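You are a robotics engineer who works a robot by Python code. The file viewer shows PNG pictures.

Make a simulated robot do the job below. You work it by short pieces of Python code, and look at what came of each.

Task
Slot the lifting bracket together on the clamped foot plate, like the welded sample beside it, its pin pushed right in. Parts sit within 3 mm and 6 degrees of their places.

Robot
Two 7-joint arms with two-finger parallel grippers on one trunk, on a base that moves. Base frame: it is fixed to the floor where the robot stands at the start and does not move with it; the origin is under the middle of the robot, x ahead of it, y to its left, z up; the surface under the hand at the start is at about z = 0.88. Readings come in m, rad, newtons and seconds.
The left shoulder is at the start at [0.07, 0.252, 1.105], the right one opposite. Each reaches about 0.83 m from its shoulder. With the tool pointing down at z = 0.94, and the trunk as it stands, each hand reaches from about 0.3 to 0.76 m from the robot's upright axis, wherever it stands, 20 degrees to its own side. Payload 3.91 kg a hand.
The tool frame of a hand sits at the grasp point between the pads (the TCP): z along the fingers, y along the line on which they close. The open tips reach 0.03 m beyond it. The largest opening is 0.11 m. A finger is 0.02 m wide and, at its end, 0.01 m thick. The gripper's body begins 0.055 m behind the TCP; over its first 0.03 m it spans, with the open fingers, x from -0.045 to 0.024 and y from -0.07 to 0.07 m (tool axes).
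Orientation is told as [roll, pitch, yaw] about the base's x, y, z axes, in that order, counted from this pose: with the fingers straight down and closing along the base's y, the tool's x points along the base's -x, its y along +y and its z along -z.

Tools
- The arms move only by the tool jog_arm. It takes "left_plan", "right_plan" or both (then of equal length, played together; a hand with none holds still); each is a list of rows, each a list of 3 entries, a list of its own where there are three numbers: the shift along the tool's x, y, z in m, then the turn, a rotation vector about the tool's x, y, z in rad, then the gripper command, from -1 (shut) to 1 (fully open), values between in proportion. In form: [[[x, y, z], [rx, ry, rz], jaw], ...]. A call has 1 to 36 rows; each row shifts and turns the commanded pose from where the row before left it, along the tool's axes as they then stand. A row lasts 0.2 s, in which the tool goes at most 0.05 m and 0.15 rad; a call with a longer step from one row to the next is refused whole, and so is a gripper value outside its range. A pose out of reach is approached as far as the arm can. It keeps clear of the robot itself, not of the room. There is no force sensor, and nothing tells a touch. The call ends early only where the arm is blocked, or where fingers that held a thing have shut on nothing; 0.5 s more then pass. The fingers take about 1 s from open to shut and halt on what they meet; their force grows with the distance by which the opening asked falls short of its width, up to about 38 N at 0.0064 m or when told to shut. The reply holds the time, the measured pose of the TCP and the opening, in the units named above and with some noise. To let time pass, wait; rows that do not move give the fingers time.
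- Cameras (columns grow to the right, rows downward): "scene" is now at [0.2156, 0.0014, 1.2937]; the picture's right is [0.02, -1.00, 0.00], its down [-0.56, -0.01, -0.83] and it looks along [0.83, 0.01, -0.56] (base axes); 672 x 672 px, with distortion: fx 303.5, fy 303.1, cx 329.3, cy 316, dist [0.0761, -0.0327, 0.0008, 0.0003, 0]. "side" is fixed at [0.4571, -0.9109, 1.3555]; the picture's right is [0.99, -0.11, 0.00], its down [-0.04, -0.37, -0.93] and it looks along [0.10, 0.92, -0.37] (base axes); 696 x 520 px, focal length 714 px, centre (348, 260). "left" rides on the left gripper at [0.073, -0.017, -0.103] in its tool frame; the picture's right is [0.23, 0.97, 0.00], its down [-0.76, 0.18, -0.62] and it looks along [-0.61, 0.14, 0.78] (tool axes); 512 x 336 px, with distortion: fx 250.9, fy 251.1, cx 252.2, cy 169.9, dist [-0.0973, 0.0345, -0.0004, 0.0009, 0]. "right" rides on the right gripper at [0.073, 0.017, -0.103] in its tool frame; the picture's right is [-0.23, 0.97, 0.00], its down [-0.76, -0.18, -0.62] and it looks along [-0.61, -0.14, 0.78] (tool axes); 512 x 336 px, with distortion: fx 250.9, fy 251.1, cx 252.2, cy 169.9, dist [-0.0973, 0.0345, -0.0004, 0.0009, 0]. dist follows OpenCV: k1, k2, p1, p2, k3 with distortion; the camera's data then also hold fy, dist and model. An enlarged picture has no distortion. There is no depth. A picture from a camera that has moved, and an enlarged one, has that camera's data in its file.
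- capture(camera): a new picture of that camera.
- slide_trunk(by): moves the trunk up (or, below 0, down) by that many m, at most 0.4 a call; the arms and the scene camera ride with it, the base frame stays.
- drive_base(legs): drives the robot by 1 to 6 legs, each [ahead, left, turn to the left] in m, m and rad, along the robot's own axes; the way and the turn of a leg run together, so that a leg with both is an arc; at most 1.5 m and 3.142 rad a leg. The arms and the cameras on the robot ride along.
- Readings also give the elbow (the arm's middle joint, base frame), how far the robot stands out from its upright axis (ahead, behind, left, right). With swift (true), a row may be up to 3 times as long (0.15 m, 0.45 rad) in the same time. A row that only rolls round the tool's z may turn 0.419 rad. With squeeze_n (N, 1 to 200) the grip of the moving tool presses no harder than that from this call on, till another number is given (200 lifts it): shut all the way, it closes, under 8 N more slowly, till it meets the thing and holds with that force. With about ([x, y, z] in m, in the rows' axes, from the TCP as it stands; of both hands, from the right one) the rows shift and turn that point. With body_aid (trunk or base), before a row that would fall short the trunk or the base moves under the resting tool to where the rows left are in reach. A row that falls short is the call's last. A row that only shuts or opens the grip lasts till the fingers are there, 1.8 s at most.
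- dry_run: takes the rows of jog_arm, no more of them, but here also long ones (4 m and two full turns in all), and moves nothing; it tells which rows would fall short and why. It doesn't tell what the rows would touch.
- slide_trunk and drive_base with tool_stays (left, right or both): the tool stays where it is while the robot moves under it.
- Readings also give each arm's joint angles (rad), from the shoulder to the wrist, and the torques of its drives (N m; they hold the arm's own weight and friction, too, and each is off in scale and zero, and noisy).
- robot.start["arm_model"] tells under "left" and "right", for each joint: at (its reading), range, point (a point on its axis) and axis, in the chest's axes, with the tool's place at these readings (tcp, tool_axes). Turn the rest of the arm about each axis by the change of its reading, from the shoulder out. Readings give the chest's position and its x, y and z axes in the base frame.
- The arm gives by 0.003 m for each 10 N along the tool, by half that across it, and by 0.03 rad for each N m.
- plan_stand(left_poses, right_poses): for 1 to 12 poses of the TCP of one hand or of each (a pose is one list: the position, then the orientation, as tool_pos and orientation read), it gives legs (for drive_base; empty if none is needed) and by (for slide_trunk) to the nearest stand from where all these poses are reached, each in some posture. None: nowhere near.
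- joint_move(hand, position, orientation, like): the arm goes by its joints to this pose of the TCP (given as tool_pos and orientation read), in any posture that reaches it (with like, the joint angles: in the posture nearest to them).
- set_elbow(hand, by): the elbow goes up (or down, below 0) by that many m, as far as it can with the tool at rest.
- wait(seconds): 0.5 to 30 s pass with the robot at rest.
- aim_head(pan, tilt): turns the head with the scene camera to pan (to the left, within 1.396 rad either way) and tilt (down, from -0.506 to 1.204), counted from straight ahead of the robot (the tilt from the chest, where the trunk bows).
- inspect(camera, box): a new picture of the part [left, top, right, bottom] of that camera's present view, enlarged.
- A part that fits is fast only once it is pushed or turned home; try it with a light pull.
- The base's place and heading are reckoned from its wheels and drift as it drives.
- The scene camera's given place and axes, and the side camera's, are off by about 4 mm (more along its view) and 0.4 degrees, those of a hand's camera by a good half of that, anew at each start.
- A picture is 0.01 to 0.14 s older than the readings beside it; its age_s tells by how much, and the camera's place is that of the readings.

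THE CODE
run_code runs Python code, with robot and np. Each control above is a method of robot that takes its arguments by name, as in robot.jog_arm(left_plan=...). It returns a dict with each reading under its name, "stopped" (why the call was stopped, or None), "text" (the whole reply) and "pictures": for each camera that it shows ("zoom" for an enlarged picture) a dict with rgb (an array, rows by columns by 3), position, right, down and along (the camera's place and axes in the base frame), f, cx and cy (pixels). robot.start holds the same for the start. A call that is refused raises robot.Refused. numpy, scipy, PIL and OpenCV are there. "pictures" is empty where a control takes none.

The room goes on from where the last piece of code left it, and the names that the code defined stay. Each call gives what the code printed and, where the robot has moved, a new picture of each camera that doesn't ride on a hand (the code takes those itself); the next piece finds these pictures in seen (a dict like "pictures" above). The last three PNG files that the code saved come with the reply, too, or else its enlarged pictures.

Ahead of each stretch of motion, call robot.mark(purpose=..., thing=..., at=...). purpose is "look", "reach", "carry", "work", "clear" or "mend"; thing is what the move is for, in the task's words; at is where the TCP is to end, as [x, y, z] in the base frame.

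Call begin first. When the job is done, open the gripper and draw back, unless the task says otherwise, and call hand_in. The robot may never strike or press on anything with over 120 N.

Request:
begin()

```text
The code runs in /workdir/runs/start0.
t: 0.0
left_tool_pos: [0.314, 0.1865, 1.199]
left_orientation: [0.0, 0.0, 0.0]
left_gripper_width: 0.1101
left_joint angles: [2.642, 0.763, -1.206, 2.066, 2.34, -1.967, 1.543]
left_joint torques: [8.18, -3.37, 5.35, -3.66, 0.19, -0.05, 0.16]
left_elbow: [0.2853, 0.4631, 1.2503]
right_tool_pos: [0.4117, -0.1305, 1.21]
right_orientation: [0.0, 0.0, 0.0]
right_gripper_width: 0.1099
right_joint angles: [2.576, 0.517, -1.272, 1.698, -1.026, 2.011, -1.768]
right_joint torques: [13.71, -0.18, 4.95, -2.59, 0.19, -0.18, -0.02]
right_elbow: [0.3325, -0.3907, 1.2587]
trunk travel left (down, up): [-0.369, 0.145]
robot x, y, heading: [-0.0017, -0.0003, 0.0]
stands out: [0.457, 0.301, 0.534, 0.464]
chest position: [0.0528, 0.0007, 1.1152]
chest axes: [[0.871, 0.0, -0.4913], [0.0, 1.0, 0.0], [0.4913, 0.0, 0.871]]
head pan, tilt: [0.016, 0.593]
at 0 s; pictures: scene, side
```

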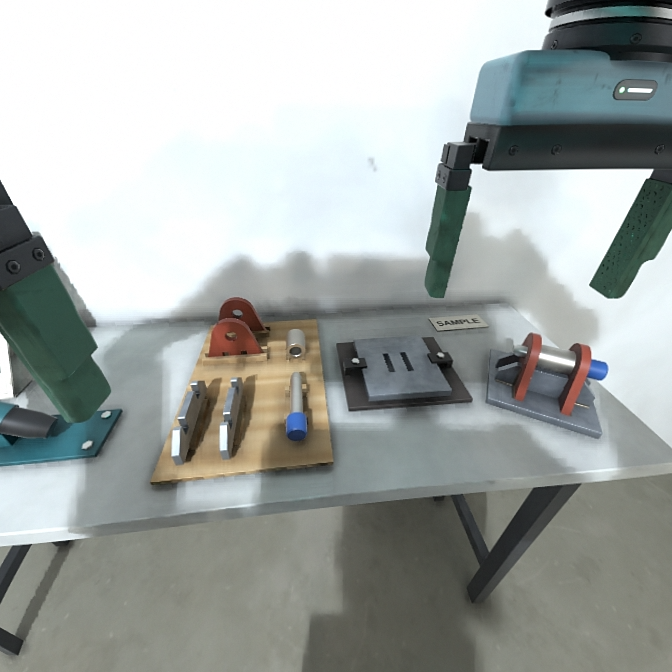

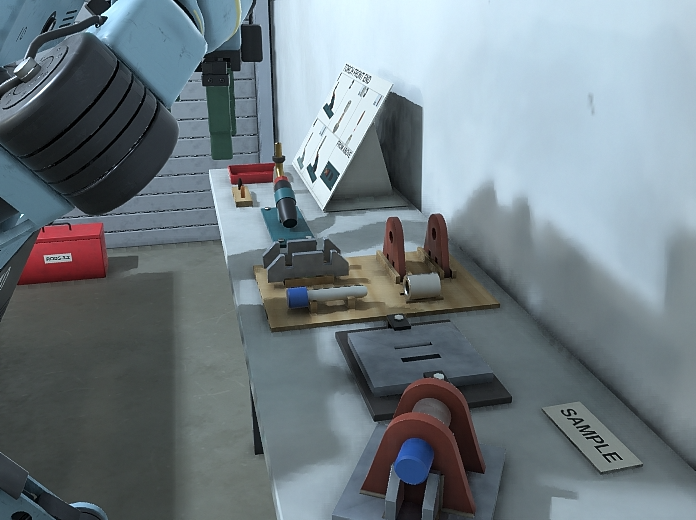

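```python
from PIL import Image
import cv2
def sv(p,name):
    Image.fromarray(np.asarray(p['rgb']).astype(np.uint8)).save(name)
def insp(cam,box,name=None):
    r=robot.inspect(camera=cam,box=box)
    p=r['pictures']['zoom']
    if name: sv(p,name)
    return p
z1=insp('scene',[470,310,620,460],'a.png')
z2=insp('scene',[150,285,340,475],'b.png')
z3=insp('scene',[325,300,485,460],'c.png')
print({k:v for k,v in z1.items() if k!='rgb'}, z1['rgb'].shape)
print(robot.start.keys())
print({k:v for k,v in robot.start['pictures']['scene'].items() if k!='rgb'})
print(robot.start['arm_model'])
```

```text
{'position': array([0.2156, 0.0014, 1.2937]), 'right': array([ 0.0165, -0.9999,  0.    ]), 'down': array([-0.5598, -0.0092, -0.8286]), 'along': array([ 0.8285,  0.0137, -0.5598]), 'f': 1394.2, 'cx': -619.5, 'cy': 27.4, 'age_s': 0.047} (672, 672, 3)
dict_keys(['stopped', 'text', 't', 'left_tool_pos', 'left_orientation', 'left_gripper_width', 'left_joint angles', 'left_joint torques', 'left_elbow', 'right_tool_pos', 'right_orientation', 'right_gripper_width', 'right_joint angles', 'right_joint torques', 'right_elbow', 'trunk travel left (down, up)', 'robot x, y, heading', 'stands out', 'chest position', 'chest axes', 'head pan, tilt', 'pictures', 'arm_model'])
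{'position': array([0.2156, 0.0014, 1.2937]), 'right': array([ 0.0165, -0.9999,  0.    ]), 'down': array([-0.5598, -0.0092, -0.8286]), 'along': array([ 0.8285,  0.0137, -0.5598]), 'f': 303.5, 'cx': 329.3, 'cy': 316.0, 'fy': 303.1, 'dist': array([ 0.0761, -0.0327,  0.0008,  0.0003,  0.    ]), 'model': 'radial', 'age_s': 0.047}
{'left': {'at': [2.6419, 0.76288, -1.20637, 2.06577, 2.34066, -1.96664, 1.54339], 'range': [[-1.15192, 2.96706], [-0.40143, 2.56563], [-2.56563, 2.56563], [0.03491, 2.51327], [-2.86234, 2.86234], [-2.00713, 2.00713], [-3.00197, 3.00197]], 'point': [[0.02, 0.182, 0.0], [0.02, 0.252, 0.0], [0.0546, 0.321, 0.0633], [0.1352, 0.4617, 0.2333], [0.1278, 0.3797, 0.2947], [0.0928, 0.1869, 0.3673], [0.1198, 0.187, 0.3194]], 'axis': [[0.0, -1.0, 0.0], [-0.8777, 0.0, 0.4792], [-0.3463, -0.6911, -0.6344], [0.9381, -0.2576, -0.2315], [0.1675, 0.9225, -0.3477], [-0.8707, -0.027, -0.4912], [-0.4913, -0.0005, 0.871]], 'slides': [False, False, False, False, False, False, False], 'tcp': [0.1862, 0.187, 0.2018], 'tool_axes': [[-0.871, 0.0004, -0.4913], [0.0001, 1.0, 0.0006], [0.4913, 0.0005, -0.871]]}, 'right': {'at': [2.57593, 0.51644, -1.27269, 1.69873, -1.02678, 2.00992, -1.76837], 'range': [[-1.15192, 2.96706], [-0.40143, 2.56563], [-2.56563, 2.56563], [0.03491, 2.51327], [-2.86234, 2.86234], [-2.00713, 2.00713], [-3.00197, 3.00197]], 'point': [[0.02, -0.182, 0.0], [0.02, -0.252, 0.0], [0.0665, -0.3013, 0.0733], [0.1752, -0.3914, 0.261], [0.1838, -0.3157, 0.33], [0.1724, -0.1303, 0.4256], [0.1994, -0.1303, 0.3777]], 'axis': [[0.0, -1.0, 0.0], [0.8443, 0.0, -0.5359], [0.466, -0.4938, 0.7341], [-0.8848, -0.2554, 0.3898], [-0.0545, 0.8875, 0.4577], [-0.8539, 0.1961, -0.482], [0.4915, 0.0001, -0.8708]], 'slides': [False, False, False, False, False, False, False], 'tcp':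 [0.2658, -0.1303, 0.2601], 'tool_axes': [[-0.8708, -0.0001, -0.4915], [-0.0002, 1.0, 0.0001], [0.4915, 0.0001, -0.8708]]}}
at 0 s; pictures: a.png, b.png, c.png
```

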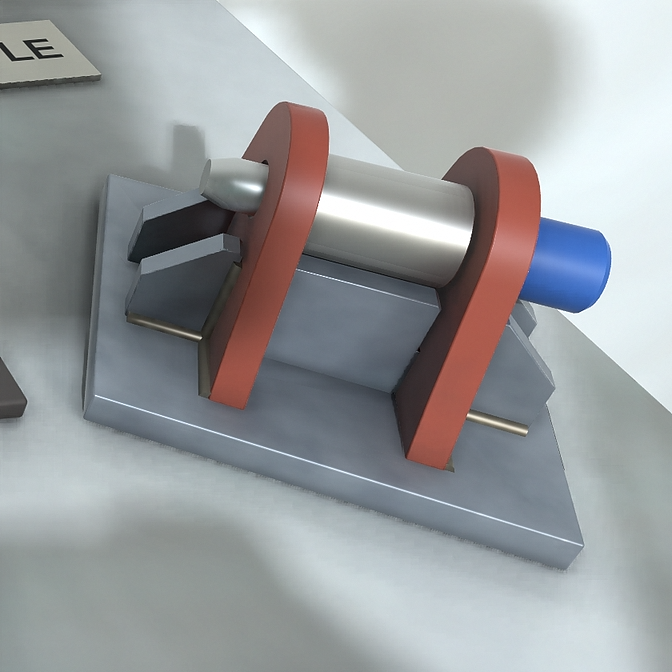

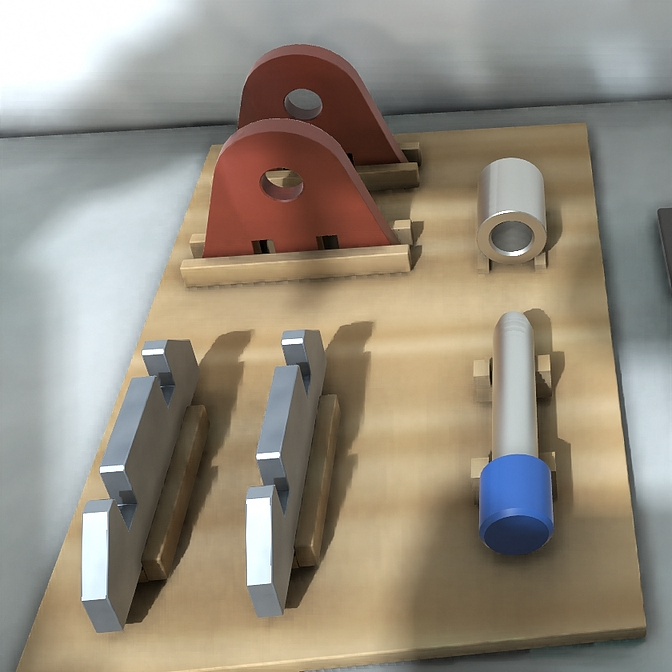

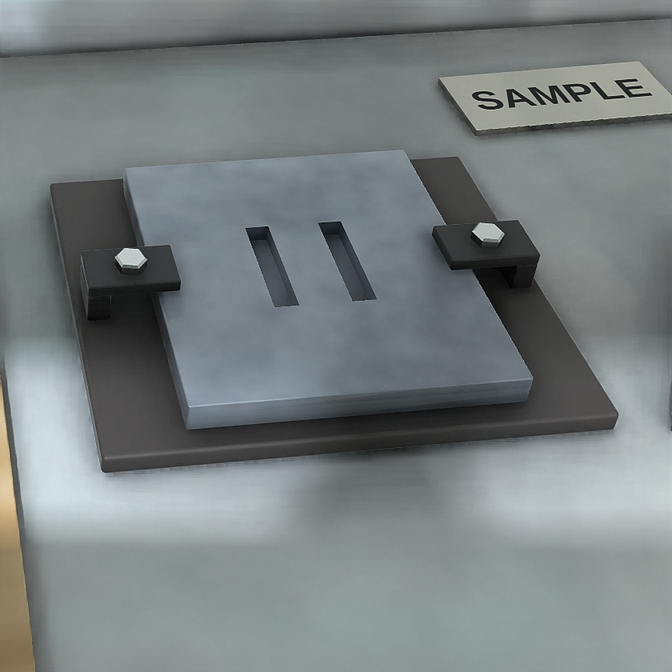

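```python
s1=insp('side',[250,200,370,320],'a.png')
s2=insp('side',[360,200,480,320],'b.png')
s3=insp('side',[320,360,520,520],'c.png')
print({k:v for k,v in s1.items() if k!='rgb'}, s1['rgb'].shape)
```

```text
{'position': array([ 0.4571, -0.9109,  1.3555]), 'right': array([ 0.994, -0.109,  0.   ]), 'down': array([-0.0401, -0.3654, -0.93  ]), 'along': array([ 0.1013,  0.9244, -0.3676]), 'f': 3095.5, 'cx': 512.7, 'cy': 260.0, 'age_s': 0.028} (520, 696, 3)
at 0 s; pictures: a.png, b.png, c.png
```

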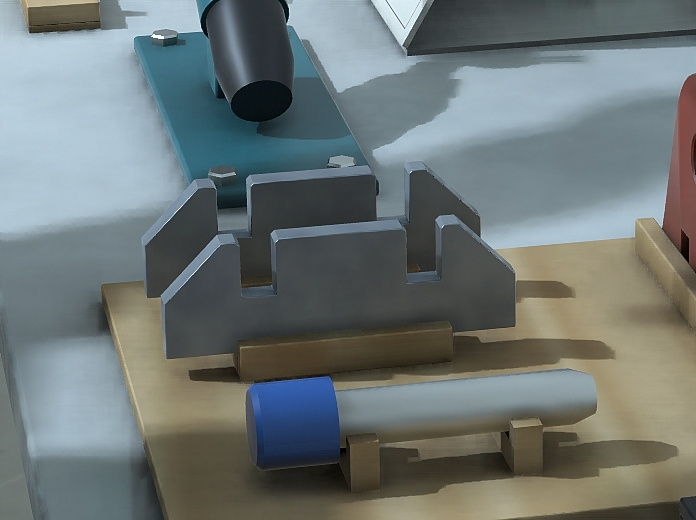

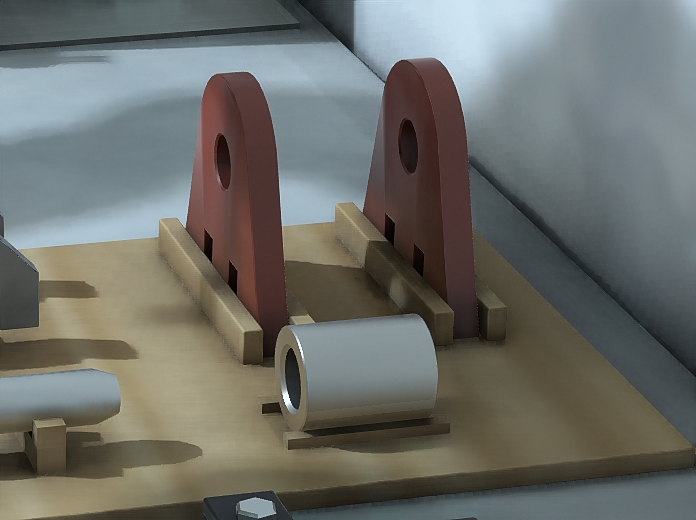

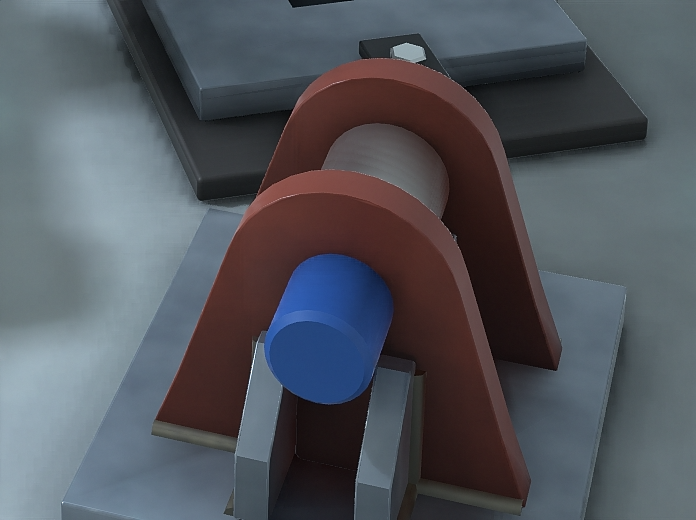

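```python
def Rcam(p): return np.stack([p['right'],p['down'],p['along']],1).astype(float)
def ray(p,u,v):
    fy=p.get('fy',p['f'])
    if 'dist' in p and p.get('dist') is not None and np.any(p['dist']):
        K=np.array([[p['f'],0,p['cx']],[0,fy,p['cy']],[0,0,1.]])
        x,y=cv2.undistortPoints(np.array([[[u,v]]],float),K,np.array(p['dist'],float))[0,0]
    else: x,y=(u-p['cx'])/p['f'],(v-p['cy'])/fy
    d=Rcam(p)@np.array([x,y,1.]); return np.array(p['position'],float),d/np.linalg.norm(d)
def proj(p,X):
    X=np.atleast_2d(np.array(X,float)); c=(X-p['position'])@Rcam(p)
    x,y=c[:,0]/c[:,2],c[:,1]/c[:,2]
    if 'dist' in p and p.get('dist') is not None:
        k1,k2,p1,p2,k3=p['dist']; r2=x*x+y*y; k=1+k1*r2+k2*r2**2+k3*r2**3
        x,y=x*k+2*p1*x*y+p2*(r2+2*x*x), y*k+p1*(r2+2*y*y)+2*p2*x*y
    return np.stack([p['cx']+p['f']*x,p['cy']+p.get('fy',p['f'])*y],1)
def onz(p,u,v,z):
    o,d=ray(p,u,v); return o+d*(z-o[2])/d[2]
def tri(*obs):
    A=np.zeros((3,3));b=np.zeros(3);rs=[]
    for p,u,v in obs:
        o,d=ray(p,u,v);M=np.eye(3)-np.outer(d,d);A+=M;b+=M@o;rs.append((o,M))
    X=np.linalg.solve(A,b)
    return X,[round(float(np.linalg.norm(M@(X-o)))*1000,1) for o,M in rs]
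np.set_printoptions(precision=4,suppress=True,linewidth=160)
P_sc=insp('scene',[345,315,457,427],'a.png')
P_sd=insp('side',[335,300,515,435],'b.png')
P_sd2=insp('side',[360,310,476,397],'c.png')
```

```text
at 0 s; pictures: a.png, b.png, c.png
```

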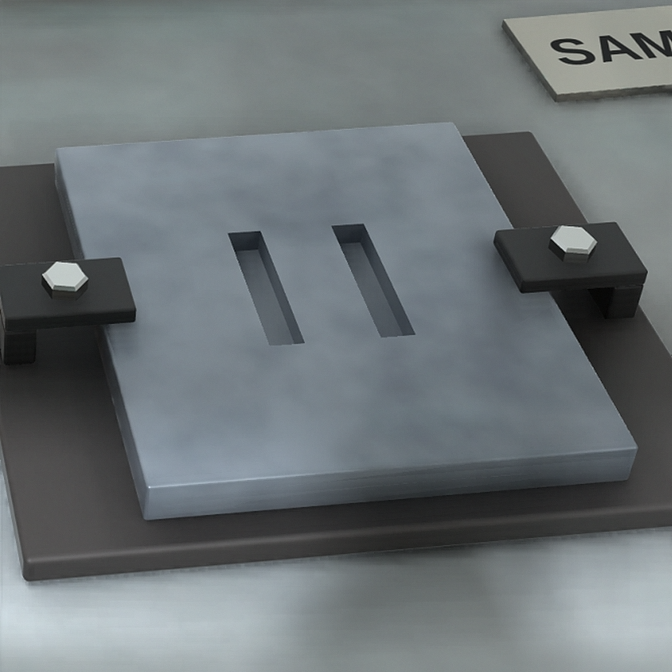

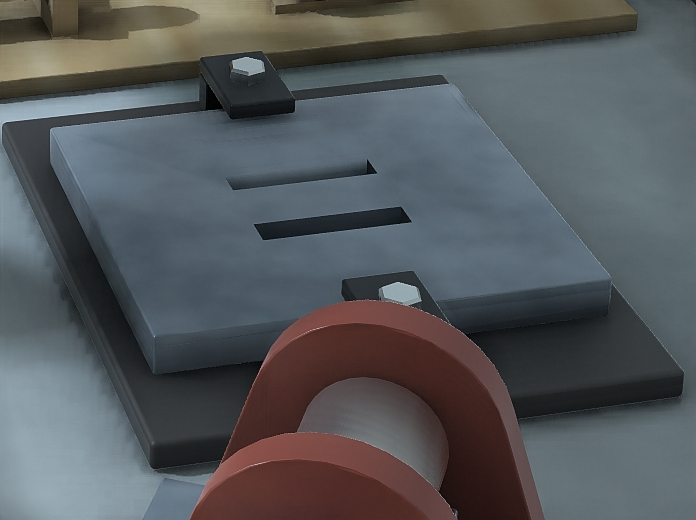

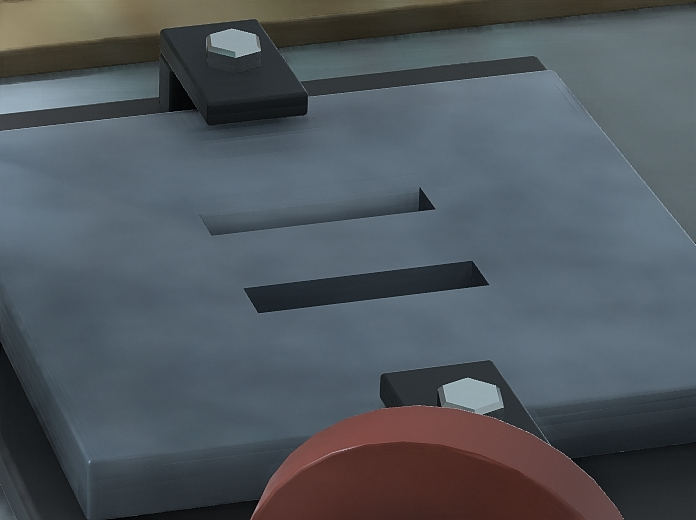

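```python
pl={'FL':((P_sc,57,149),(P_sd,453,83)),'FR':((P_sc,454,123),(P_sd,611,279)),'NL':((P_sc,149,487),(P_sd,50,129)),'NR':((P_sc,637,447),(P_sd,154,336)),
'sLfl':((P_sc,228,233),(P_sd2,420,187)),'sLfr':((P_sc,260,231),(P_sd2,436,209)),'sLnl':((P_sc,269,346),(P_sd2,199,214)),'sLnr':((P_sc,305,343),(P_sd2,212,235)),
'sRfl':((P_sc,331,226),(P_sd2,472,261)),'sRfr':((P_sc,363,223.5),(P_sd2,490,285)),'sRnl':((P_sc,380,337.5),(P_sd2,244,288.5)),'sRnr':((P_sc,415,334.5),(P_sd2,258,313))}
for k,v in pl.items(): print(k,*tri(*v))
R_sc=insp('scene',[155,365,267,477],'a.png')
R_sd=insp('side',[250,220,366,307],'b.png')
C_sc=insp('scene',[185,275,297,387],'c.png')
```

```text
FL [ 0.698  -0.0407  0.911 ] [0.3, 0.3]
FR [ 0.7155 -0.1771  0.9094] [0.4, 0.4]
NL [ 0.551  -0.0581  0.911 ] [1.3, 1.3]
NR [ 0.5683 -0.1938  0.9096] [1.6, 1.6]
sLfl [ 0.6557 -0.0924  0.9107] [0.5, 0.5]
sLfr [ 0.657  -0.1026  0.9106] [0.5, 0.5]
sLnl [ 0.6058 -0.0981  0.9103] [0.9, 0.9]
sLnr [ 0.6068 -0.1087  0.9108] [0.8, 0.8]
sRfl [ 0.6599 -0.1255  0.9103] [0.6, 0.6]
sRfr [ 0.6614 -0.1359  0.9102] [0.6, 0.6]
sRnl [ 0.6099 -0.1313  0.9102] [1.0, 1.0]
sRnr [ 0.611  -0.1418  0.9103] [1.1, 1.1]
at 0 s; pictures: a.png, b.png, c.png
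```

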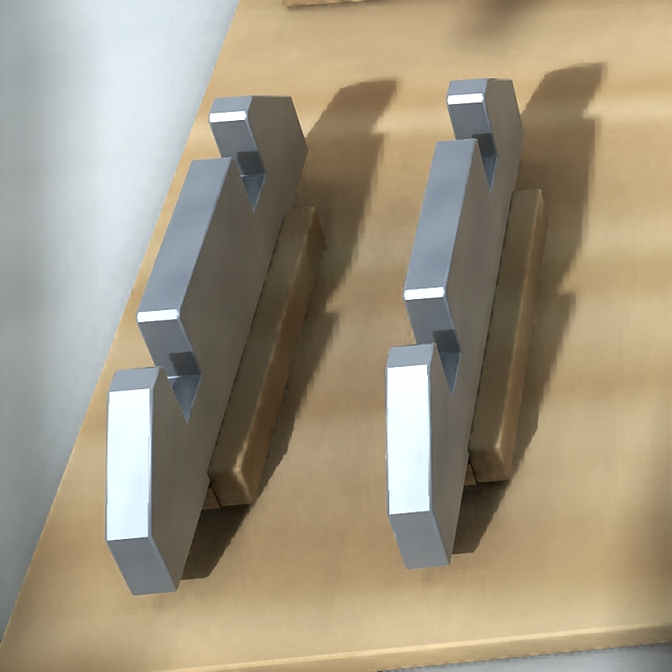

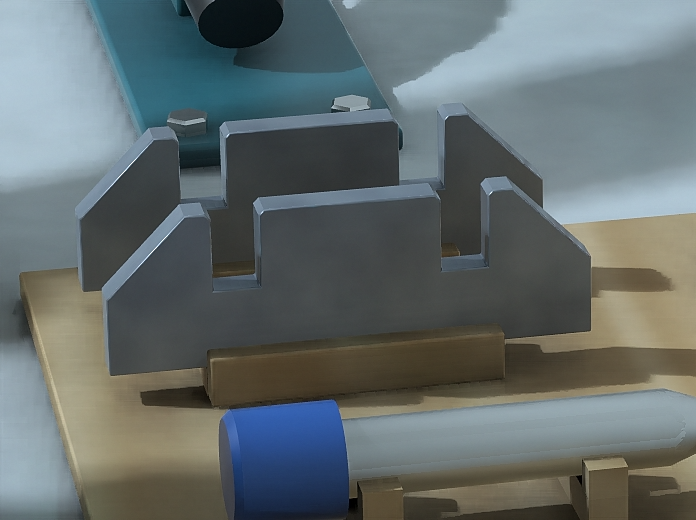

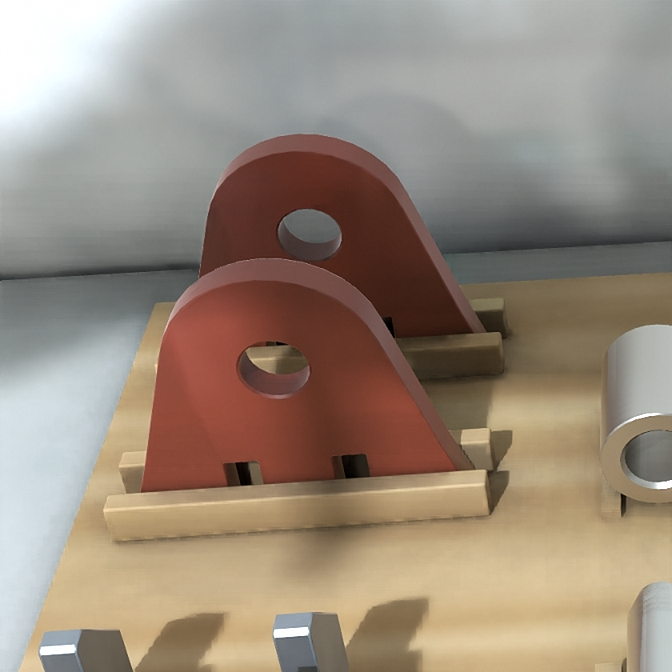

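```python
rb={ # right rib, right face (-y) points
'R near bottom':((R_sc,450,566),(R_sd,110,376)),
'R near shoulder':((R_sc,430,511),(R_sd,106,302)),
'R near top':((R_sc,428,364),(R_sd,187,217)),
'R mid top near':((R_sc,444,288),(R_sd,263,211)),
'R mid top far':((R_sc,476,140),(R_sd,434,196)),
'R far top':((R_sc,484,94),(R_sd,494,191)),
'R far top2':((R_sc,485,79),(R_sd,513,190)),
'R notch1 bot far':((R_sc,460,352),(R_sd,261,287)),
'R notch1 bot near':((R_sc,454,397),(R_sd,214,292)),
'R notch2 bot far':((R_sc,496,156),(R_sd,489,266)),
'R notch2 bot near':((R_sc,491,194),(R_sd,442,271)),
'R far shoulder':((R_sc,513,80),(R_sd,591,255)),
'R near shoulder L':((R_sc,389,515),(R_sd,102,288)),
'R near top L':((R_sc,387,367),(R_sd,181,204)),
'R mid top near L':((R_sc,405,291),(R_sd,258,198)),
'R mid top far L':((R_sc,439,142),(R_sd,427,183)),
'L near shoulder':((R_sc,149,537),(R_sd,79,220)),
'L near top':((R_sc,150,388),(R_sd,156,140)),
'L mid top near':((R_sc,177,309),(R_sd,228,135)),
'L mid top far':((R_sc,229,158),(R_sd,393,121)),
'L far top':((R_sc,245,112),(R_sd,449,116)),
'L far top2':((R_sc,251,96),(R_sd,468,115)),
'L near shoulder L':((R_sc,107,541),(R_sd,76,207)),
}
for k,v in rb.items(): print(k,*tri(*v))
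C_sd=insp('side',[360,205,476,292],'a.png')
T_sc=insp('scene',[240,325,360,445],'b.png')
T_sd=insp('side',[280,240,450,367],'c.png')
```

```text
R near bottom [0.4456 0.136  0.9065] [1.3, 1.3]
R near shoulder [0.4454 0.1365 0.9276] [1.3, 1.3]
R near top [0.467  0.1392 0.9492] [0.7, 0.7]
R mid top near [0.487  0.1415 0.9493] [0.8, 0.8]
R mid top far [0.5322 0.1465 0.9492] [0.2, 0.2]
R far top [0.5482 0.149  0.9489] [0.0, 0.0]
R far top2 [0.5535 0.1501 0.9486] [0.1, 0.1]
R notch1 bot far [0.486  0.1413 0.9278] [0.8, 0.8]
R notch1 bot near [0.4736 0.1392 0.9279] [1.0, 1.0]
R notch2 bot far [0.5468 0.1491 0.9275] [0.1, 0.1]
R notch2 bot near [0.5341 0.147  0.9275] [0.2, 0.2]
R far shoulder [0.5743 0.1517 0.9279] [0.5, 0.5]
R near shoulder L [0.4443 0.1449 0.9281] [1.1, 1.1]
R near top L [0.4657 0.1477 0.9497] [0.8, 0.8]
R mid top near L [0.4859 0.1499 0.9496] [0.6, 0.6]
R mid top far L [0.531  0.1552 0.9497] [0.2, 0.2]
L near shoulder [0.4381 0.1937 0.9287] [1.0, 1.0]
L near top [0.4597 0.1968 0.9499] [0.6, 0.6]
L mid top near [0.4797 0.199  0.95  ] [0.9, 0.9]
L mid top far [0.5251 0.2049 0.9495] [0.1, 0.1]
L far top [0.5407 0.2069 0.9494] [0.2, 0.2]
L far top2 [0.5461 0.2074 0.9494] [0.1, 0.1]
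L near shoulder L [0.4371 0.202  0.9292] [0.8, 0.8]
at 0 s; pictures: a.png, b.png, c.png
```

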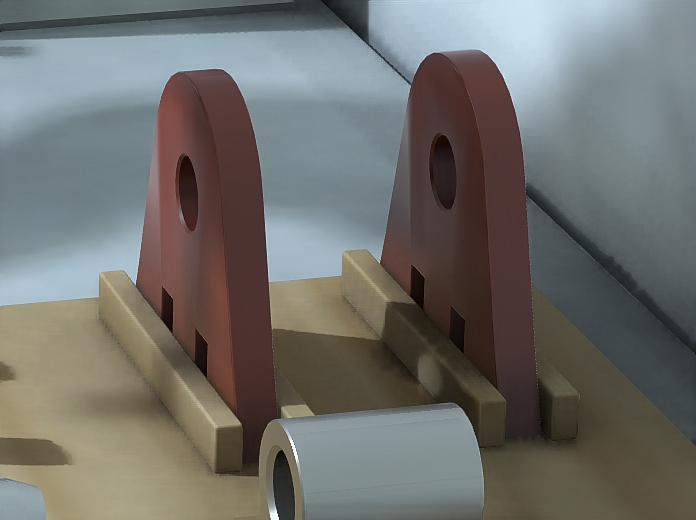

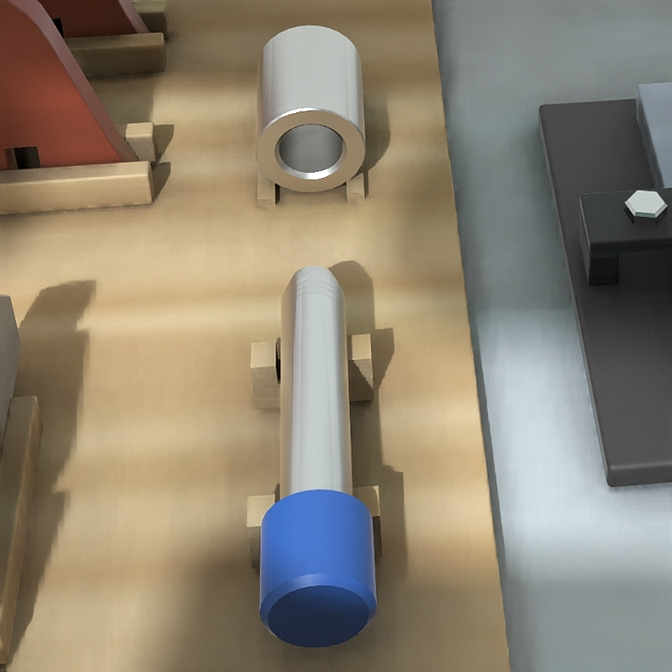

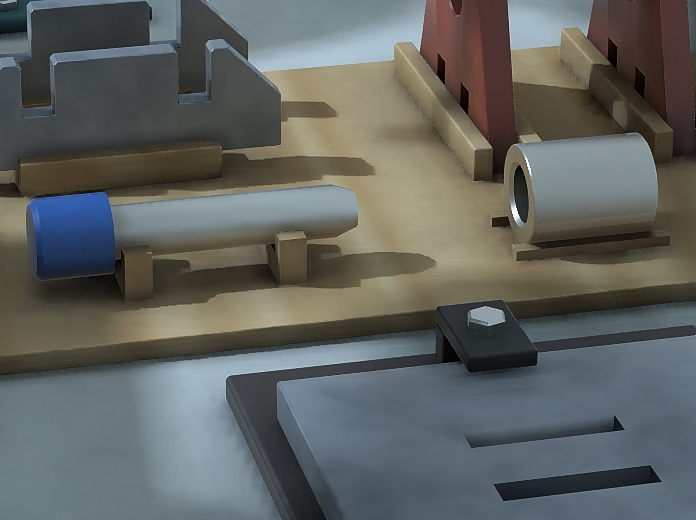

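```python
ck={'C1 hole':((C_sc,273.5,370),(C_sd,187,192)),
'C2 hole':((C_sc,309,235),(C_sd,442.5,171.5)),
'C1 slotL tl':((C_sc,223,463),(C_sd,162,286)),
'C1 slotL tr':((C_sc,260,461),(C_sd,173,298)),
'C1 slotR tl':((C_sc,332,456),(C_sd,195,330)),
'C1 slotR tr':((C_sc,368,454),(C_sd,207,344)),
'rail1 top R near':((C_sc,487,484),(C_sd,217,430)),
'rail1 bot R near':((C_sc,489,517),(C_sd,218,474)),
'rail1 top L near':((C_sc,104,510),(C_sd,99,273)),
'tube near face':((T_sc,311,150),(T_sd,519.5,193)),
'pin head end':((T_sc,318,615),(T_sd,31,238)),
'pin tip':((T_sc,313,283),(T_sd,352,210)),
'cradle':((T_sc,373,358),(T_sd,279,240)),
'cradle bot':((T_sc,371,401),(T_sd,281,283)),
}
for k,v in ck.items(): print(k,*tri(*v))
S1=insp('scene',[490,315,602,427],'a.png')
S2=insp('side',[340,370,540,520],'b.png')
r=robot.capture(camera='left'); sv(r['pictures']['left'],'l.png')
r2=robot.capture(camera='right')
Image.fromarray(np.vstack([r['pictures']['left']['rgb'],r2['pictures']['right']['rgb']])).save('c.png')
print({k:v for k,v in r['pictures']['left'].items() if k!='rgb'})
print(r['text'])
```

```text
C1 hole [0.6482 0.1855 0.956 ] [1.2, 1.2]
C2 hole [0.7221 0.1947 0.9557] [1.4, 1.4]
C1 slotL tl [0.6456 0.2069 0.9206] [0.7, 0.7]
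C1 slotL tr [0.6467 0.1956 0.9209] [1.0, 1.0]
C1 slotR tl [0.6496 0.1739 0.9201] [0.5, 0.5]
C1 slotR tr [0.651  0.163  0.9201] [0.7, 0.7]
rail1 top R near [0.6479 0.126  0.9105] [0.3, 0.3]
rail1 bot R near [0.6484 0.1272 0.8967] [0.8, 0.8]
rail1 top L near [0.6327 0.2414 0.912 ] [0.6, 0.6]
tube near face [0.6551 0.0723 0.9158] [0.3, 0.3]
pin head end [0.474  0.0505 0.9176] [1.4, 1.4]
pin tip [0.5916 0.0646 0.9161] [0.5, 0.5]
cradle [0.5624 0.0439 0.9149] [0.6, 0.6]
cradle bot [0.5629 0.0455 0.8966] [0.1, 0.1]
{'position': array([0.2393, 0.1715, 1.3015]), 'right': array([-0.2266,  0.9739,  0.0005]), 'down': array([0.7617, 0.1769, 0.6233]), 'along': array([ 0.607 ,  0.1417, -0.782 ]), 'f': 250.9, 'cx': 252.2, 'cy': 169.9, 'fy': 251.1, 'dist': array([-0.0973,  0.0345, -0.0004,  0.0009,  0.    ]), 'model': 'radial', 'age_s': 0.018}
taken
at 0 s; pictures: b.png, l.png, c.png
```

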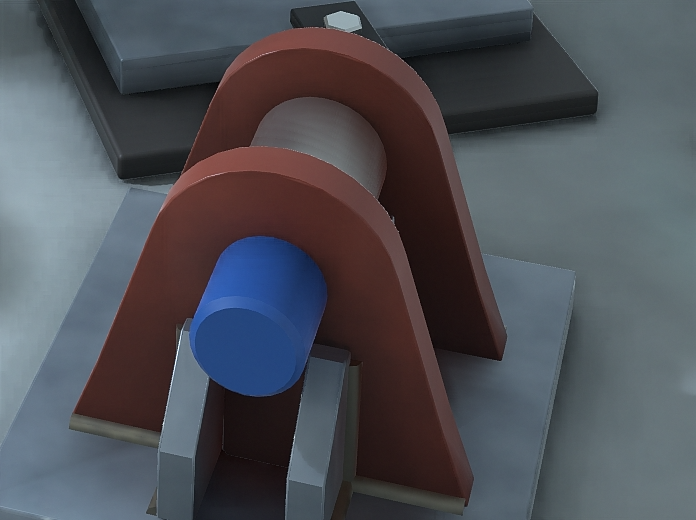

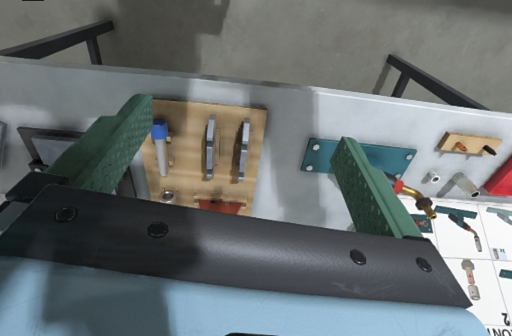

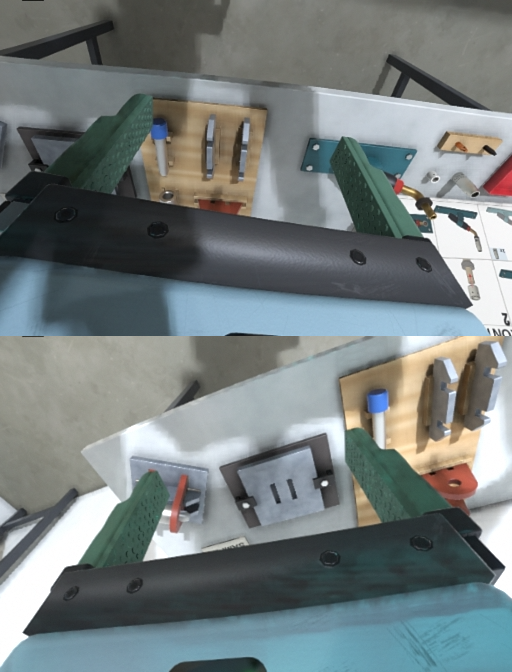

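```python
sc0=robot.start['pictures']['scene']; sd0=robot.start['pictures']['side']
for uv in [(10,534),(330,496),(660,460),(330,312),(500,304)]: print(onz(sc0,*uv,0.888))
print('leg',onz(sc0,476,601,0),onz(sc0,15,652,0))
yaw=np.radians(6.8)
def poses(sg):
    return [[0.509,0.148,0.955,0,0,yaw],[0.502,0.205,1.03,0,0,yaw],[0.634,-0.134,0.96,0,0,yaw],[0.654,0.186,0.985,0,0,yaw+sg*np.pi/2],[0.727,0.195,0.985,0,0,yaw+sg*np.pi/2],[0.727,0.195,1.08,0,0,yaw+sg*np.pi/2],[0.664,-0.113,1.07,0,0,yaw+sg*np.pi/2],[0.678,0.075,0.938,0,0,yaw],[0.488,0.052,0.938,0,0,yaw],[0.48,-0.135,0.99,0,0,yaw]]
for sg in (1,-1):
    print(sg,'L',robot.plan_stand(left_poses=poses(sg))['text'])
    print(sg,'R',robot.plan_stand(right_poses=poses(sg))['text'])
HL1=insp('left',[140,100,280,200],'a.png')
HR1=insp('right',[215,95,350,190],'b.png')
HR2=insp('right',[345,0,512,125],'c.png')
```

```text
[0.3683 0.3665 0.888 ]
[0.412  0.0038 0.888 ]
[ 0.4722 -0.4463  0.888 ]
[0.8335 0.0099 0.888 ]
[ 0.8767 -0.4116  0.888 ]
leg [ 0.5459 -0.4515  0.    ] [0.3869 0.9105 0.    ]
1 L legs: [[0.15, -0.15, 0.0]]
by: 0.0
1 R legs: [[0.15, 0.225, 0.0], [0.0, 0.0, 0.262]]
by: 0.1
-1 L legs: [[0.15, -0.15, 0.0]]
by: 0.0
-1 R legs: [[0.15, 0.225, 0.0], [0.0, 0.0, 0.262]]
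by: 0.1
at 0 s; pictures: scene, side, a.png, b.png, c.png
```

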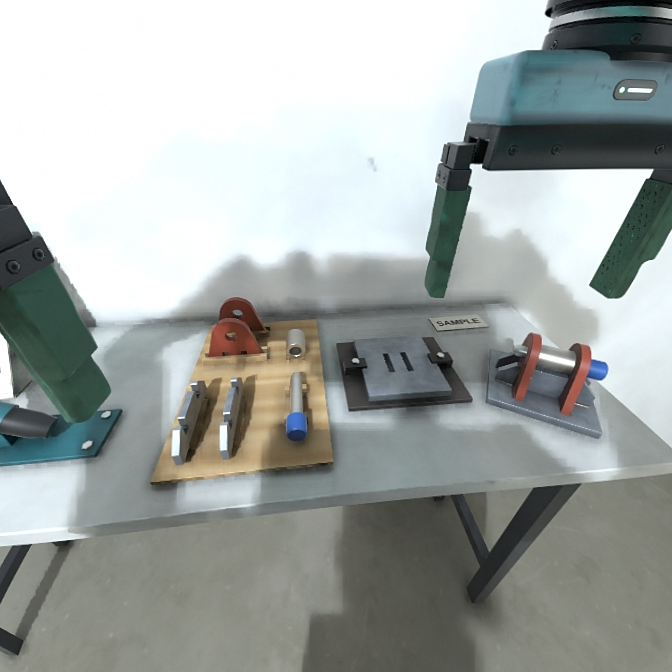

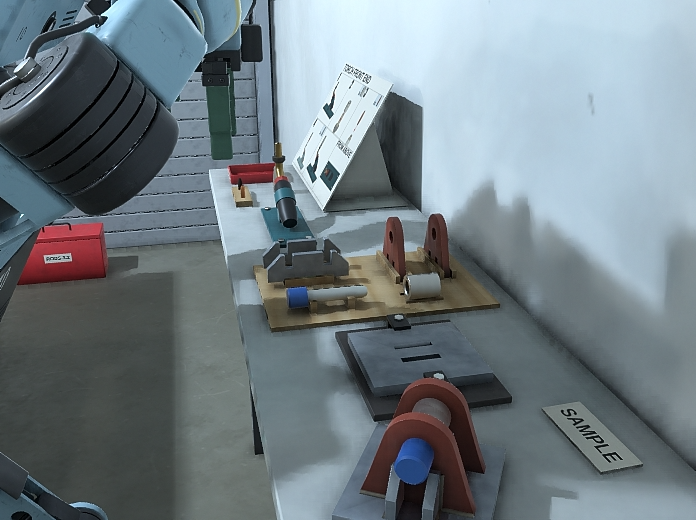

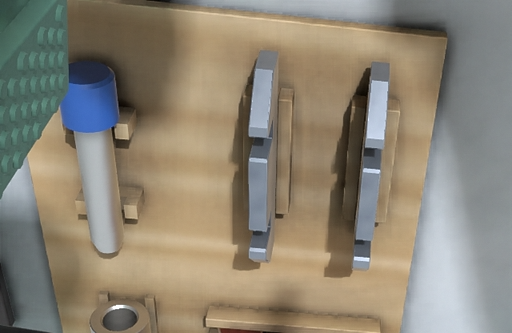

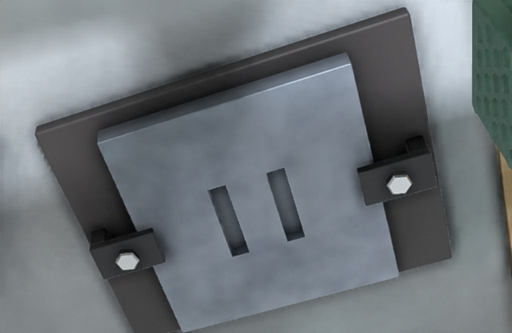

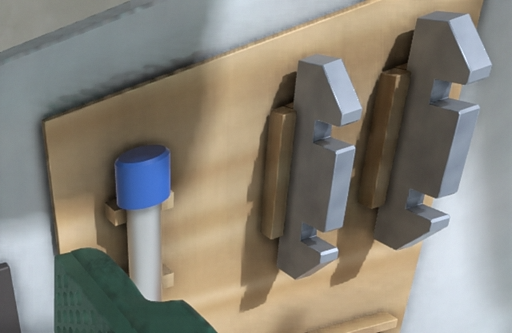

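```python
for i in range(4):
    r=robot.capture(camera='left'); p=r['pictures']['left']; print(r.keys() if i==0 else '',p['position'],p['right'],p['along'],r.get('left_tool_pos'),r.get('left_orientation'))
lib=r'''
from scipy.spatial.transform import Rotation as Rot
from scipy.optimize import least_squares
from scipy.ndimage import map_coordinates, gaussian_filter
def RV(v): return Rot.from_rotvec(v).as_matrix()
def RPY(o): return Rot.from_euler('xyz',o).as_matrix()
R0=np.diag([-1.,1,-1])
def Rtool(o): return RPY(o)@R0
# dims in mm; part frames: x along pin axis, z up
def rib_prof(D):
    L,H,hs,xt,a,b,hn,c,tl,td,tc=[D[k] for k in ('rL','rH','rhs','rxt','ra','rb','rhn','rc','rtl','rtd','rtc')]
    h=[(tl-tc,-td),(tl,-td+tc),(tl,0),(L,0),(L,hs),(xt,H),(b+c,H),(b,H-c),(b,hn),(a,hn),(a,H-c),(a-c,H)]
    return np.array(h+[(-x,z) for x,z in h[::-1]])
def cheek_prof(D):
    W,hh,R,sa,sb,sd,hb,hc=[D[k] for k in ('cW','chh','cR','csa','csb','csd','chb','chc')]
    d=np.hypot(W,hb-hc); a0=np.arctan2(hb-hc,W)+np.arccos(R/d)
    an=np.linspace(a0,np.pi/2,10)[:-1]
    h=[(sa,0),(sa,sd),(sb,sd),(sb,0),(W,0),(W,hb)]+[(R*np.cos(a),hc+R*np.sin(a)) for a in an]
    return np.array(h+[(0,hc+R)]+[(-x,z) for x,z in h[::-1]])
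def circ(r,n=32): a=np.arange(n)*2*np.pi/n; return np.stack([r*np.cos(a),r*np.sin(a)],1)
def loop(P): return np.stack([P,np.roll(P,-1,0)],1)
def rev_prof(kind,D):
    if kind=='tube': l=D['tL']/2;c=D['tc']; return [(-l,D['tr']+c),(-l,D['tR']-c),(-l+c,D['tR']),(l-c,D['tR']),(l,D['tR']-c),(l,D['tr']+c)]
    return [(-D['pHL'],D['pHR']-D['pc']),(-D['pHL']+D['pc'],D['pHR']),(0,D['pHR']),(0.0,D['pr']),(D['pL']-D['pTL'],D['pr']),(D['pL'],D['ptr'])]
def segs(kind,D,cam):
    if kind=='rib':
        p=rib_prof(D);t=D['rT']/2
        A=np.c_[p[:,0],np.full(len(p),-t),p[:,1]];B=A*[1,-1,1]
        return np.concatenate([loop(A),loop(B),np.stack([A,B],1)])
    if kind=='cheek':
        p=cheek_prof(D);t=D['cT']/2;h=circ(D['cr'])+[0,D['chh']]
        A=np.c_[np.full(len(p),-t),p];B=A*[-1,1,1];Hh=np.c_[np.full(len(h),-t),h]
        ix=[0,1,2,3,4,-1,-2,-3,-4,-5]
        return np.concatenate([loop(A),loop(B),np.stack([A[ix],B[ix]],1),loop(Hh),loop(Hh*[-1,1,1])])
    if kind=='plate':
        q=np.array([[1,1,0],[-1,1,0],[-1,-1,0],[1,-1,0.]])
        A=q*[D['fL'],D['fW'],0];S=q*[D['sL']/2,D['sW']/2,0]
        return np.concatenate([loop(A),loop(S+[0,D['sY'],0]),loop(S-[0,D['sY'],0])])
    if kind in('tube','pin'):
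        pr=rev_prof(kind,D);out=[]
        for x,r in pr:
            c=circ(r);out.append(loop(np.c_[np.full(len(c),x),c]))
        a=np.arctan2(cam[2],cam[1]);d=np.hypot(cam[1],cam[2])
        for (x0,r0),(x1,r1) in zip(pr[:-1],pr[1:]):
            if abs(r0-r1)<1e-9:
                for s in(1,-1):
                    b=a+s*np.arccos(min(1,r0/d));out.append(np.array([[[x0,r0*np.cos(b),r0*np.sin(b)],[x1,r0*np.cos(b),r0*np.sin(b)]]]))
        return np.concatenate(out)
_mc={}
def pmask(p,hole=None):
    key=np.round(p,1).tobytes()
    if key not in _mc:
        m=np.zeros((1200,1600),np.uint8);cv2.fillPoly(m,[np.round((p+[80,15])*10).astype(np.int32)],1)
        if hole is not None: cv2.fillPoly(m,[np.round((hole+[80,15])*10).astype(np.int32)],0)
        if len(_mc)>20:_mc.clear()
        _mc[key]=cv2.erode(m,np.ones((3,3),np.uint8))
    return _mc[key]
def look(m,u,w):
    return m[np.clip(np.round((w+15)*10).astype(int),0,1199),np.clip(np.round((u+80)*10).astype(int),0,1599)]>0
def inside(kind,D,Q):
    x,y,z=Q[...,0],Q[...,1],Q[...,2]
    if kind=='rib': return (abs(y)<D['rT']/2-.05)&look(pmask(rib_prof(D)),x,z)
    if kind=='cheek': return (abs(x)<D['cT']/2-.05)&look(pmask(cheek_prof(D),circ(D['cr'])+[0,D['chh']]),y,z)
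    if kind=='plate': return ((abs(x)<D['fL'])&(abs(y)<D['fW'])&(z<-.1)&(z>-14)&~((abs(x)<D['sL']/2)&(abs(abs(y)-D['sY'])<D['sW']/2)))|((abs(x)<14)&(abs(abs(y)-78)<22)&(z>-14)&(z<9))
    r=np.hypot(y,z)
    if kind=='tube': return (abs(x)<D['tL']/2-.1)&(r<D['tR']-.2)&(r>D['tr']+.2)
    if kind=='pin':
        pr=np.array(rev_prof(kind,D));return (x>pr[0,0]+.1)&(x<pr[-1,0]-.1)&(r<np.interp(x,pr[:,0]+np.arange(6)*1e-4,pr[:,1])-.2)
KIND={'plate':'plate','ribA':'rib','ribB':'rib','ck1':'cheek','ck2':'cheek','tube':'tube','pin':'pin'}
def kind(n): return KIND[n.split('@')[0]]
# state S: dict name-> array; poses [x,y,z mm, r,p,y deg]; camera corrections [mm x3, deg x3] in camera frame
def poseRT(v): return RPY(np.radians(v[3:])),np.array(v[:3])
def camRT(p,S):
    R=Rcam(p);u,_,vt=np.linalg.svd(R);R=u@vt;o=np.array(p['position'])*1000.
    c=S.get('cam_'+p['cam'])
    if c is not None: o=o+R@c[:3];R=R@RV(np.radians(c[3:]))
    for k in ('shot','stand'):
        c=S.get(k+'_'+str(p.get(k)))
        if c is not None:
            dR=RV(np.radians(c[3:]));R=dR@R;o=(o if k=='shot' else dR@o)+c[:3]
    return R,o
def pj(p,R,o,X):
    c=(X-o)@R;x,y=c[...,0]/c[...,2],c[...,1]/c[...,2]
    if p.get('dist') is not None:
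        k1,k2,p1,p2,k3=p['dist']; r2=x*x+y*y; k=1+k1*r2+k2*r2**2+k3*r2**3
        x,y=x*k+2*p1*x*y+p2*(r2+2*x*x), y*k+p1*(r2+2*y*y)+2*p2*x*y
    return np.stack([p['cx']-.5+p['f']*x,p['cy']-.5+p.get('fy',p['f'])*y],-1),c[...,2]
def dims(S): return {k:float(v[0]) for k,v in S.items() if len(v)==1}
def wsegs(n,S,D,o):
    R,t=poseRT(S[n]);return segs(kind(n),D,R.T@(o-t))@R.T+t
def samples(p,n,S,step=6):
    D=dims(S);R,o=camRT(p,S);sg=wsegs(n,S,D,o);uv,z=pj(p,R,o,sg);h,w=p['rgb'].shape[:2]
    ln=np.linalg.norm(uv[:,1]-uv[:,0],axis=1);I=[];T=[]
    for i,l in enumerate(ln):
        if z[i].min()<15 or l<4: continue
        k=max(1,min(int(l/step),150));I+=[i]*k;T+=list((np.arange(k)+.5)/k)
    I=np.array(I,int);T=np.array(T)
    if not len(I): return I,T,np.zeros((0,2)),np.zeros((0,2)),T
    X=sg[I,0]+(sg[I,1]-sg[I,0])*T[:,None];q,z=pj(p,R,o,X)
    ok=(q[:,0]>4)&(q[:,0]<w-5)&(q[:,1]>4)&(q[:,1]<h-5);I,T,X,q,z=I[ok],T[ok],X[ok],q[ok],z[ok]
    d=o-X;dn=np.linalg.norm(d,axis=1,keepdims=True);d/=dn
    s=np.r_[np.arange(.6,12,.6),np.arange(12,140,2.)];Q=X[:,None]+d[:,None]*np.minimum(s[None],dn)[...,None]
    vis=np.ones(len(X),bool)
    for m in p['parts']:
        Rm,tm=poseRT(S[m]);vis&=~inside(kind(m),D,(Q-tm)@Rm).any(1)
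    for (v,hs) in BOXES+p.get('boxes',[]):
        Rm,tm=poseRT(v);vis&=~(abs((Q-tm)@Rm)<hs).all(-1).any(1)
    if 'bad' not in p:
        a=gaussian_filter(p['rgb'].astype(float),(1.5,1.5,0));g=(a[...,1]>a[...,0]*1.22+2)&(a[...,1]>a[...,2]*1.04)
        g=cv2.morphologyEx(g.astype(np.uint8),cv2.MORPH_OPEN,np.ones((5,5),np.uint8))
        p['bad']=cv2.dilate(g,np.ones((13,13),np.uint8))
        for poly in p.get('mask',[]): cv2.fillPoly(p['bad'],[np.array(poly,np.int32)],1)
    vis&=p['bad'][q[:,1].astype(int),q[:,0].astype(int)]==0
    tg=uv[I,1]-uv[I,0];tg/=np.linalg.norm(tg,axis=1,keepdims=True)
    return I[vis],T[vis],q[vis],np.c_[-tg[:,1],tg[:,0]][vis],z[vis]
def search(p,q,nr,rad,thr=2.5):
    if 'sm' not in p: p['sm']=gaussian_filter(np.sqrt(p['rgb'].astype(np.float32)*128.),(.7,.7,0))
    s=np.arange(-rad-1,rad+1.01,.5);tg=np.c_[nr[:,1],-nr[:,0]];a=np.array([-2,-1,0,1,2.])
    P=q[:,None,None]+nr[:,None,None]*s[None,:,None,None]+tg[:,None,None]*a[None,None,:,None]
    v=np.stack([map_coordinates(p['sm'][...,c],[P[...,1],P[...,0]],order=1,mode='nearest').mean(2) for c in range(3)],-1)
    g=np.linalg.norm(v[:,2:]-v[:,:-2],axis=-1);s=s[1:-1]
    pk=np.zeros_like(g,bool);pk[:,1:-1]=(g[:,1:-1]>=g[:,2:])&(g[:,1:-1]>g[:,:-2])&(g[:,1:-1]>thr)
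    sc=np.where(pk,np.sqrt(g)*np.exp(-.5*(s/(rad*.6))**2),0);j=sc.argmax(1);ok=sc.max(1)>0;j=np.clip(j,1,len(s)-2);i=np.arange(len(q))
    a_,b_,c_=g[i,j-1],g[i,j],g[i,j+1];off=s[j]+.5*np.clip(.5*(a_-c_)/(a_-2*b_+c_-1e-9),-1,1)
    return ok,q+nr*off[:,None]
def fit(views,S,free,rads=(2.5,1.5,.9,.6),prior=None,verbose=True,only=None,extra=None):
    # free: dict key-> sigma array (0 = fixed); rads in mm
    S={k:np.array(v,float) for k,v in S.items()};P0={k:np.array((prior or {}).get(k,S[k]),float) for k in free}
    idx=[(k,i,s) for k,sg in free.items() for i,s in enumerate(np.broadcast_to(sg,S[k].shape)) if s>0]
    x0=np.array([P0[k][i] for k,i,s in idx]);sig=np.array([s for k,i,s in idx])
    def res1(ob,S,D):
        p,n,I,T,f,nr,sc=ob;R,o=camRT(p,S);sg=wsegs(n,S,D,o)
        return ((pj(p,R,o,sg[I,0]+(sg[I,1]-sg[I,0])*T[:,None])[0]-f)*nr).sum(1)/sc
    pre={'rib':'r','cheek':'c','plate':'fs','tube':'t','pin':'p'}
    for rad in rads:
        obs=[]
        for p in views:
            for n in p['parts']:
                if only and n not in only: continue
                if n in p.get('skip',()): continue
                I,T,q,nr,z=samples(p,n,S)
                if len(I)<5: continue
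                ppm=p['f']/np.median(z);ok,f=search(p,q,nr,max(2,np.ceil(rad*ppm)))
                if ok.sum()>=5: obs.append((p,n,I[ok],T[ok],f[ok],nr[ok],np.hypot(.7,.15*ppm)))
        cs=max(1,rad/.6)
        for it in range(4):
            x=np.array([S[k][i] for k,i,s in idx]);H=np.diag(1/sig**2);g=(x-x0)/sig**2;D=dims(S);st=[]
            for ob in obs:
                p,n=ob[:2];r=res1(ob,S,D);J=[];js=[]
                for j,(k,i,s) in enumerate(idx):
                    isd=len(S[k])==1
                    if not((isd and k[0] in pre[kind(n)]) or k in(n,'cam_'+p['cam'],'shot_'+str(p.get('shot')),'stand_'+str(p.get('stand')))): continue
                    S[k][i]+=1e-3;J.append((res1(ob,S,dims(S) if isd else D)-r)/1e-3);S[k][i]-=1e-3;js.append(j)
                st.append((p.get('name',p['cam']),n,len(r),round(float(np.median(abs(r))*ob[6]),2)))
                if not js: continue
                J=np.array(J).T;w=1/(1+(r/cs)**2)/4
                H[np.ix_(js,js)]+=J.T@(J*w[:,None]);g[js]+=J.T@(w*r)
            if extra:
                r=extra(S);J=[]
                for k,i,s in idx: S[k][i]+=1e-3;J.append((extra(S)-r)/1e-3);S[k][i]-=1e-3
                J=np.array(J).T;H+=J.T@J;g+=J.T@r
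            dx=-np.linalg.solve(H,g)
            for d,(k,i,s) in zip(dx,idx): S[k][i]+=d
    sd=np.sqrt(np.diag(np.linalg.inv(H)));E={k:np.zeros(len(S[k])) for k in free}
    for e,(k,i,s) in zip(sd,idx): E[k][i]=e
    if verbose:
        if verbose>1: print(st)
        for k in free:
            if len(S[k])>1: print(k,np.round(S[k],2),'+-',np.round(E[k],2))
        dd={k:round(float(S[k][0]),2) for k in free if len(S[k])==1}
        if dd: print(dd)
    return S
def draw(p,S,parts=None,col=(255,255,0)):
    im=np.ascontiguousarray(p['rgb'].copy())
    for n in parts or p['parts']:
        q=samples(p,n,S,5)[2]
        for u,v in q: im[int(round(v)),int(round(u))]=col;im[int(round(v)),int(round(u))-1]=col
    return im
def sheet(ims,name,cols=2):
    h=max(i.shape[0] for i in ims);w=max(i.shape[1] for i in ims);rows=-(-len(ims)//cols)
    o=np.zeros((rows*h,cols*w,3),np.uint8)
    for k,i in enumerate(ims): o[k//cols*h:k//cols*h+i.shape[0],k%cols*w:k%cols*w+i.shape[1]]=i
    Image.fromarray(o).save(name)
SIZE={'scene':(672,672),'side':(696,520),'left':(512,336),'right':(512,336)}
def cap(cam):
    p=robot.capture(camera=cam)['pictures'][cam];p['cam']=cam;return p
def zoom(cam,X,width,full=None,**kw):
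    # enlarged picture round the point X (mm), width mm wide
    full=full or cap(cam);R,o=camRT(full,{});q,z=pj(full,R,o,np.array(X,float));W,H=SIZE[cam]
    w=min(W,max(width*full['f']/z,W/6.));h=w*H/W
    l=np.clip(q[0]-w/2,0,W-w);t=np.clip(q[1]-h/2,0,H-h)
    p=insp(cam,[int(l),int(t),int(l+w),int(t+h)]);p['cam']=cam;p.update(kw);return p
'''
open('lib.py','w').write(lib);exec(lib)
D0=dict(rL=65,rH=43,rhs=21.3,rxt=43.5,ra=24.2,rb=36.8,rhn=21.3,rc=1.4,rtl=24.2,rtd=10,rtc=1.4,rT=8.6,
 cW=54,chh=59.3,chc=59.3,cR=31,csa=11.1,csb=22.2,csd=23.8,chb=6,cT=10.6,cr=11,
 fL=74,fW=68.6,sL=50.4,sW=10.5,sY=16.65,tL=46,tR=18.5,tr=11,tc=1,pHL=28,pHR=14.5,pc=2,pr=10,pL=91,pTL=10,ptr=6.5)
S={k:np.array([v],float) for k,v in D0.items()}
S.update(plate=[633.4,-117.1,910.4,0,0,6.9],ribA=[509.4,148.3,906.5,0,0,6.8],ribB=[502.1,206,906.8,0,0,6.8],ck1=[653.5,185.8,896.6,0,0,6.9],ck2=[727.4,195.3,896.6,0,0,6.9],tube=[678,75,915.8,0,0,6.9],pin=[501.5,53.8,917,0,0,6.9])
for c in SIZE: S['cam_'+c]=np.zeros(6)
S={k:np.array(v,float) for k,v in S.items()}
def rel(v,d):
    R,t=poseRT(v);return np.r_[t+R@np.array(d,float),v[3:]]
def mkboxes(S):
    B=[]
    for n in('ribA','ribB'):
        for s in(1,-1): B.append((rel(S[n],[0,s*9.5,-5]),np.array([40,4.7,6])))
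    for n in('ck1','ck2'):
        for s in(1,-1): B.append((rel(S[n],[s*10.3,0,7]),np.array([4.5,59,8])))
    for s in(1,-1): B.append((rel(S['tube'],[0,s*16,-17]),np.array([28,4,3.5])))
    for x in(6,62):
        for s in(1,-1): B.append((rel(S['pin'],[x,s*13.5,-11]),np.array([6,5,10.5])))
    return B
BOXES=mkboxes(S)
ALL=list(KIND)
V0=[]
ctr={'plate':([0,0,0],190),'ribA':([0,0,20],150),'ribB':([0,0,20],150),'ck1':([0,0,45],150),'ck2':([0,0,45],150),'tube':([0,0,0],90),'pin':([30,0,0],150)}
for cam,ns in (('scene',['plate','ribA','ck1','tube','pin']),('side',['plate','ribA','ck1','tube','pin']),('left',['ribA','ribB']),('right',['plate','ribA'])):
    for n in ns:
        V0.append(zoom(cam,rel(S[n],ctr[n][0])[:3],ctr[n][1]*(1.3 if cam in('left','right') else 1),parts=ALL,name=cam+'_'+n))
sheet([draw(p,S) for p in V0[1:5]],'a.png');sheet([draw(p,S) for p in V0[5:9]],'b.png');sheet([draw(p,S) for p in V0[10:]],'c.png')
```

```text
dict_keys(['stopped', 'text', 'taken', 'pictures']) [0.2393 0.1715 1.3015] [-0.2266  0.9739  0.0005] [ 0.607   0.1417 -0.782 ] None None
 [0.2393 0.1715 1.3015] [-0.2266  0.9739  0.0005] [ 0.607   0.1417 -0.782 ] None None
 [0.2393 0.1715 1.3015] [-0.2266  0.9739  0.0005] [ 0.607   0.1417 -0.782 ] None None
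 [0.2393 0.1715 1.3015] [-0.2266  0.9739  0.0005] [ 0.607   0.1417 -0.782 ] None None
at 0 s; pictures: a.png, b.png, c.png
```

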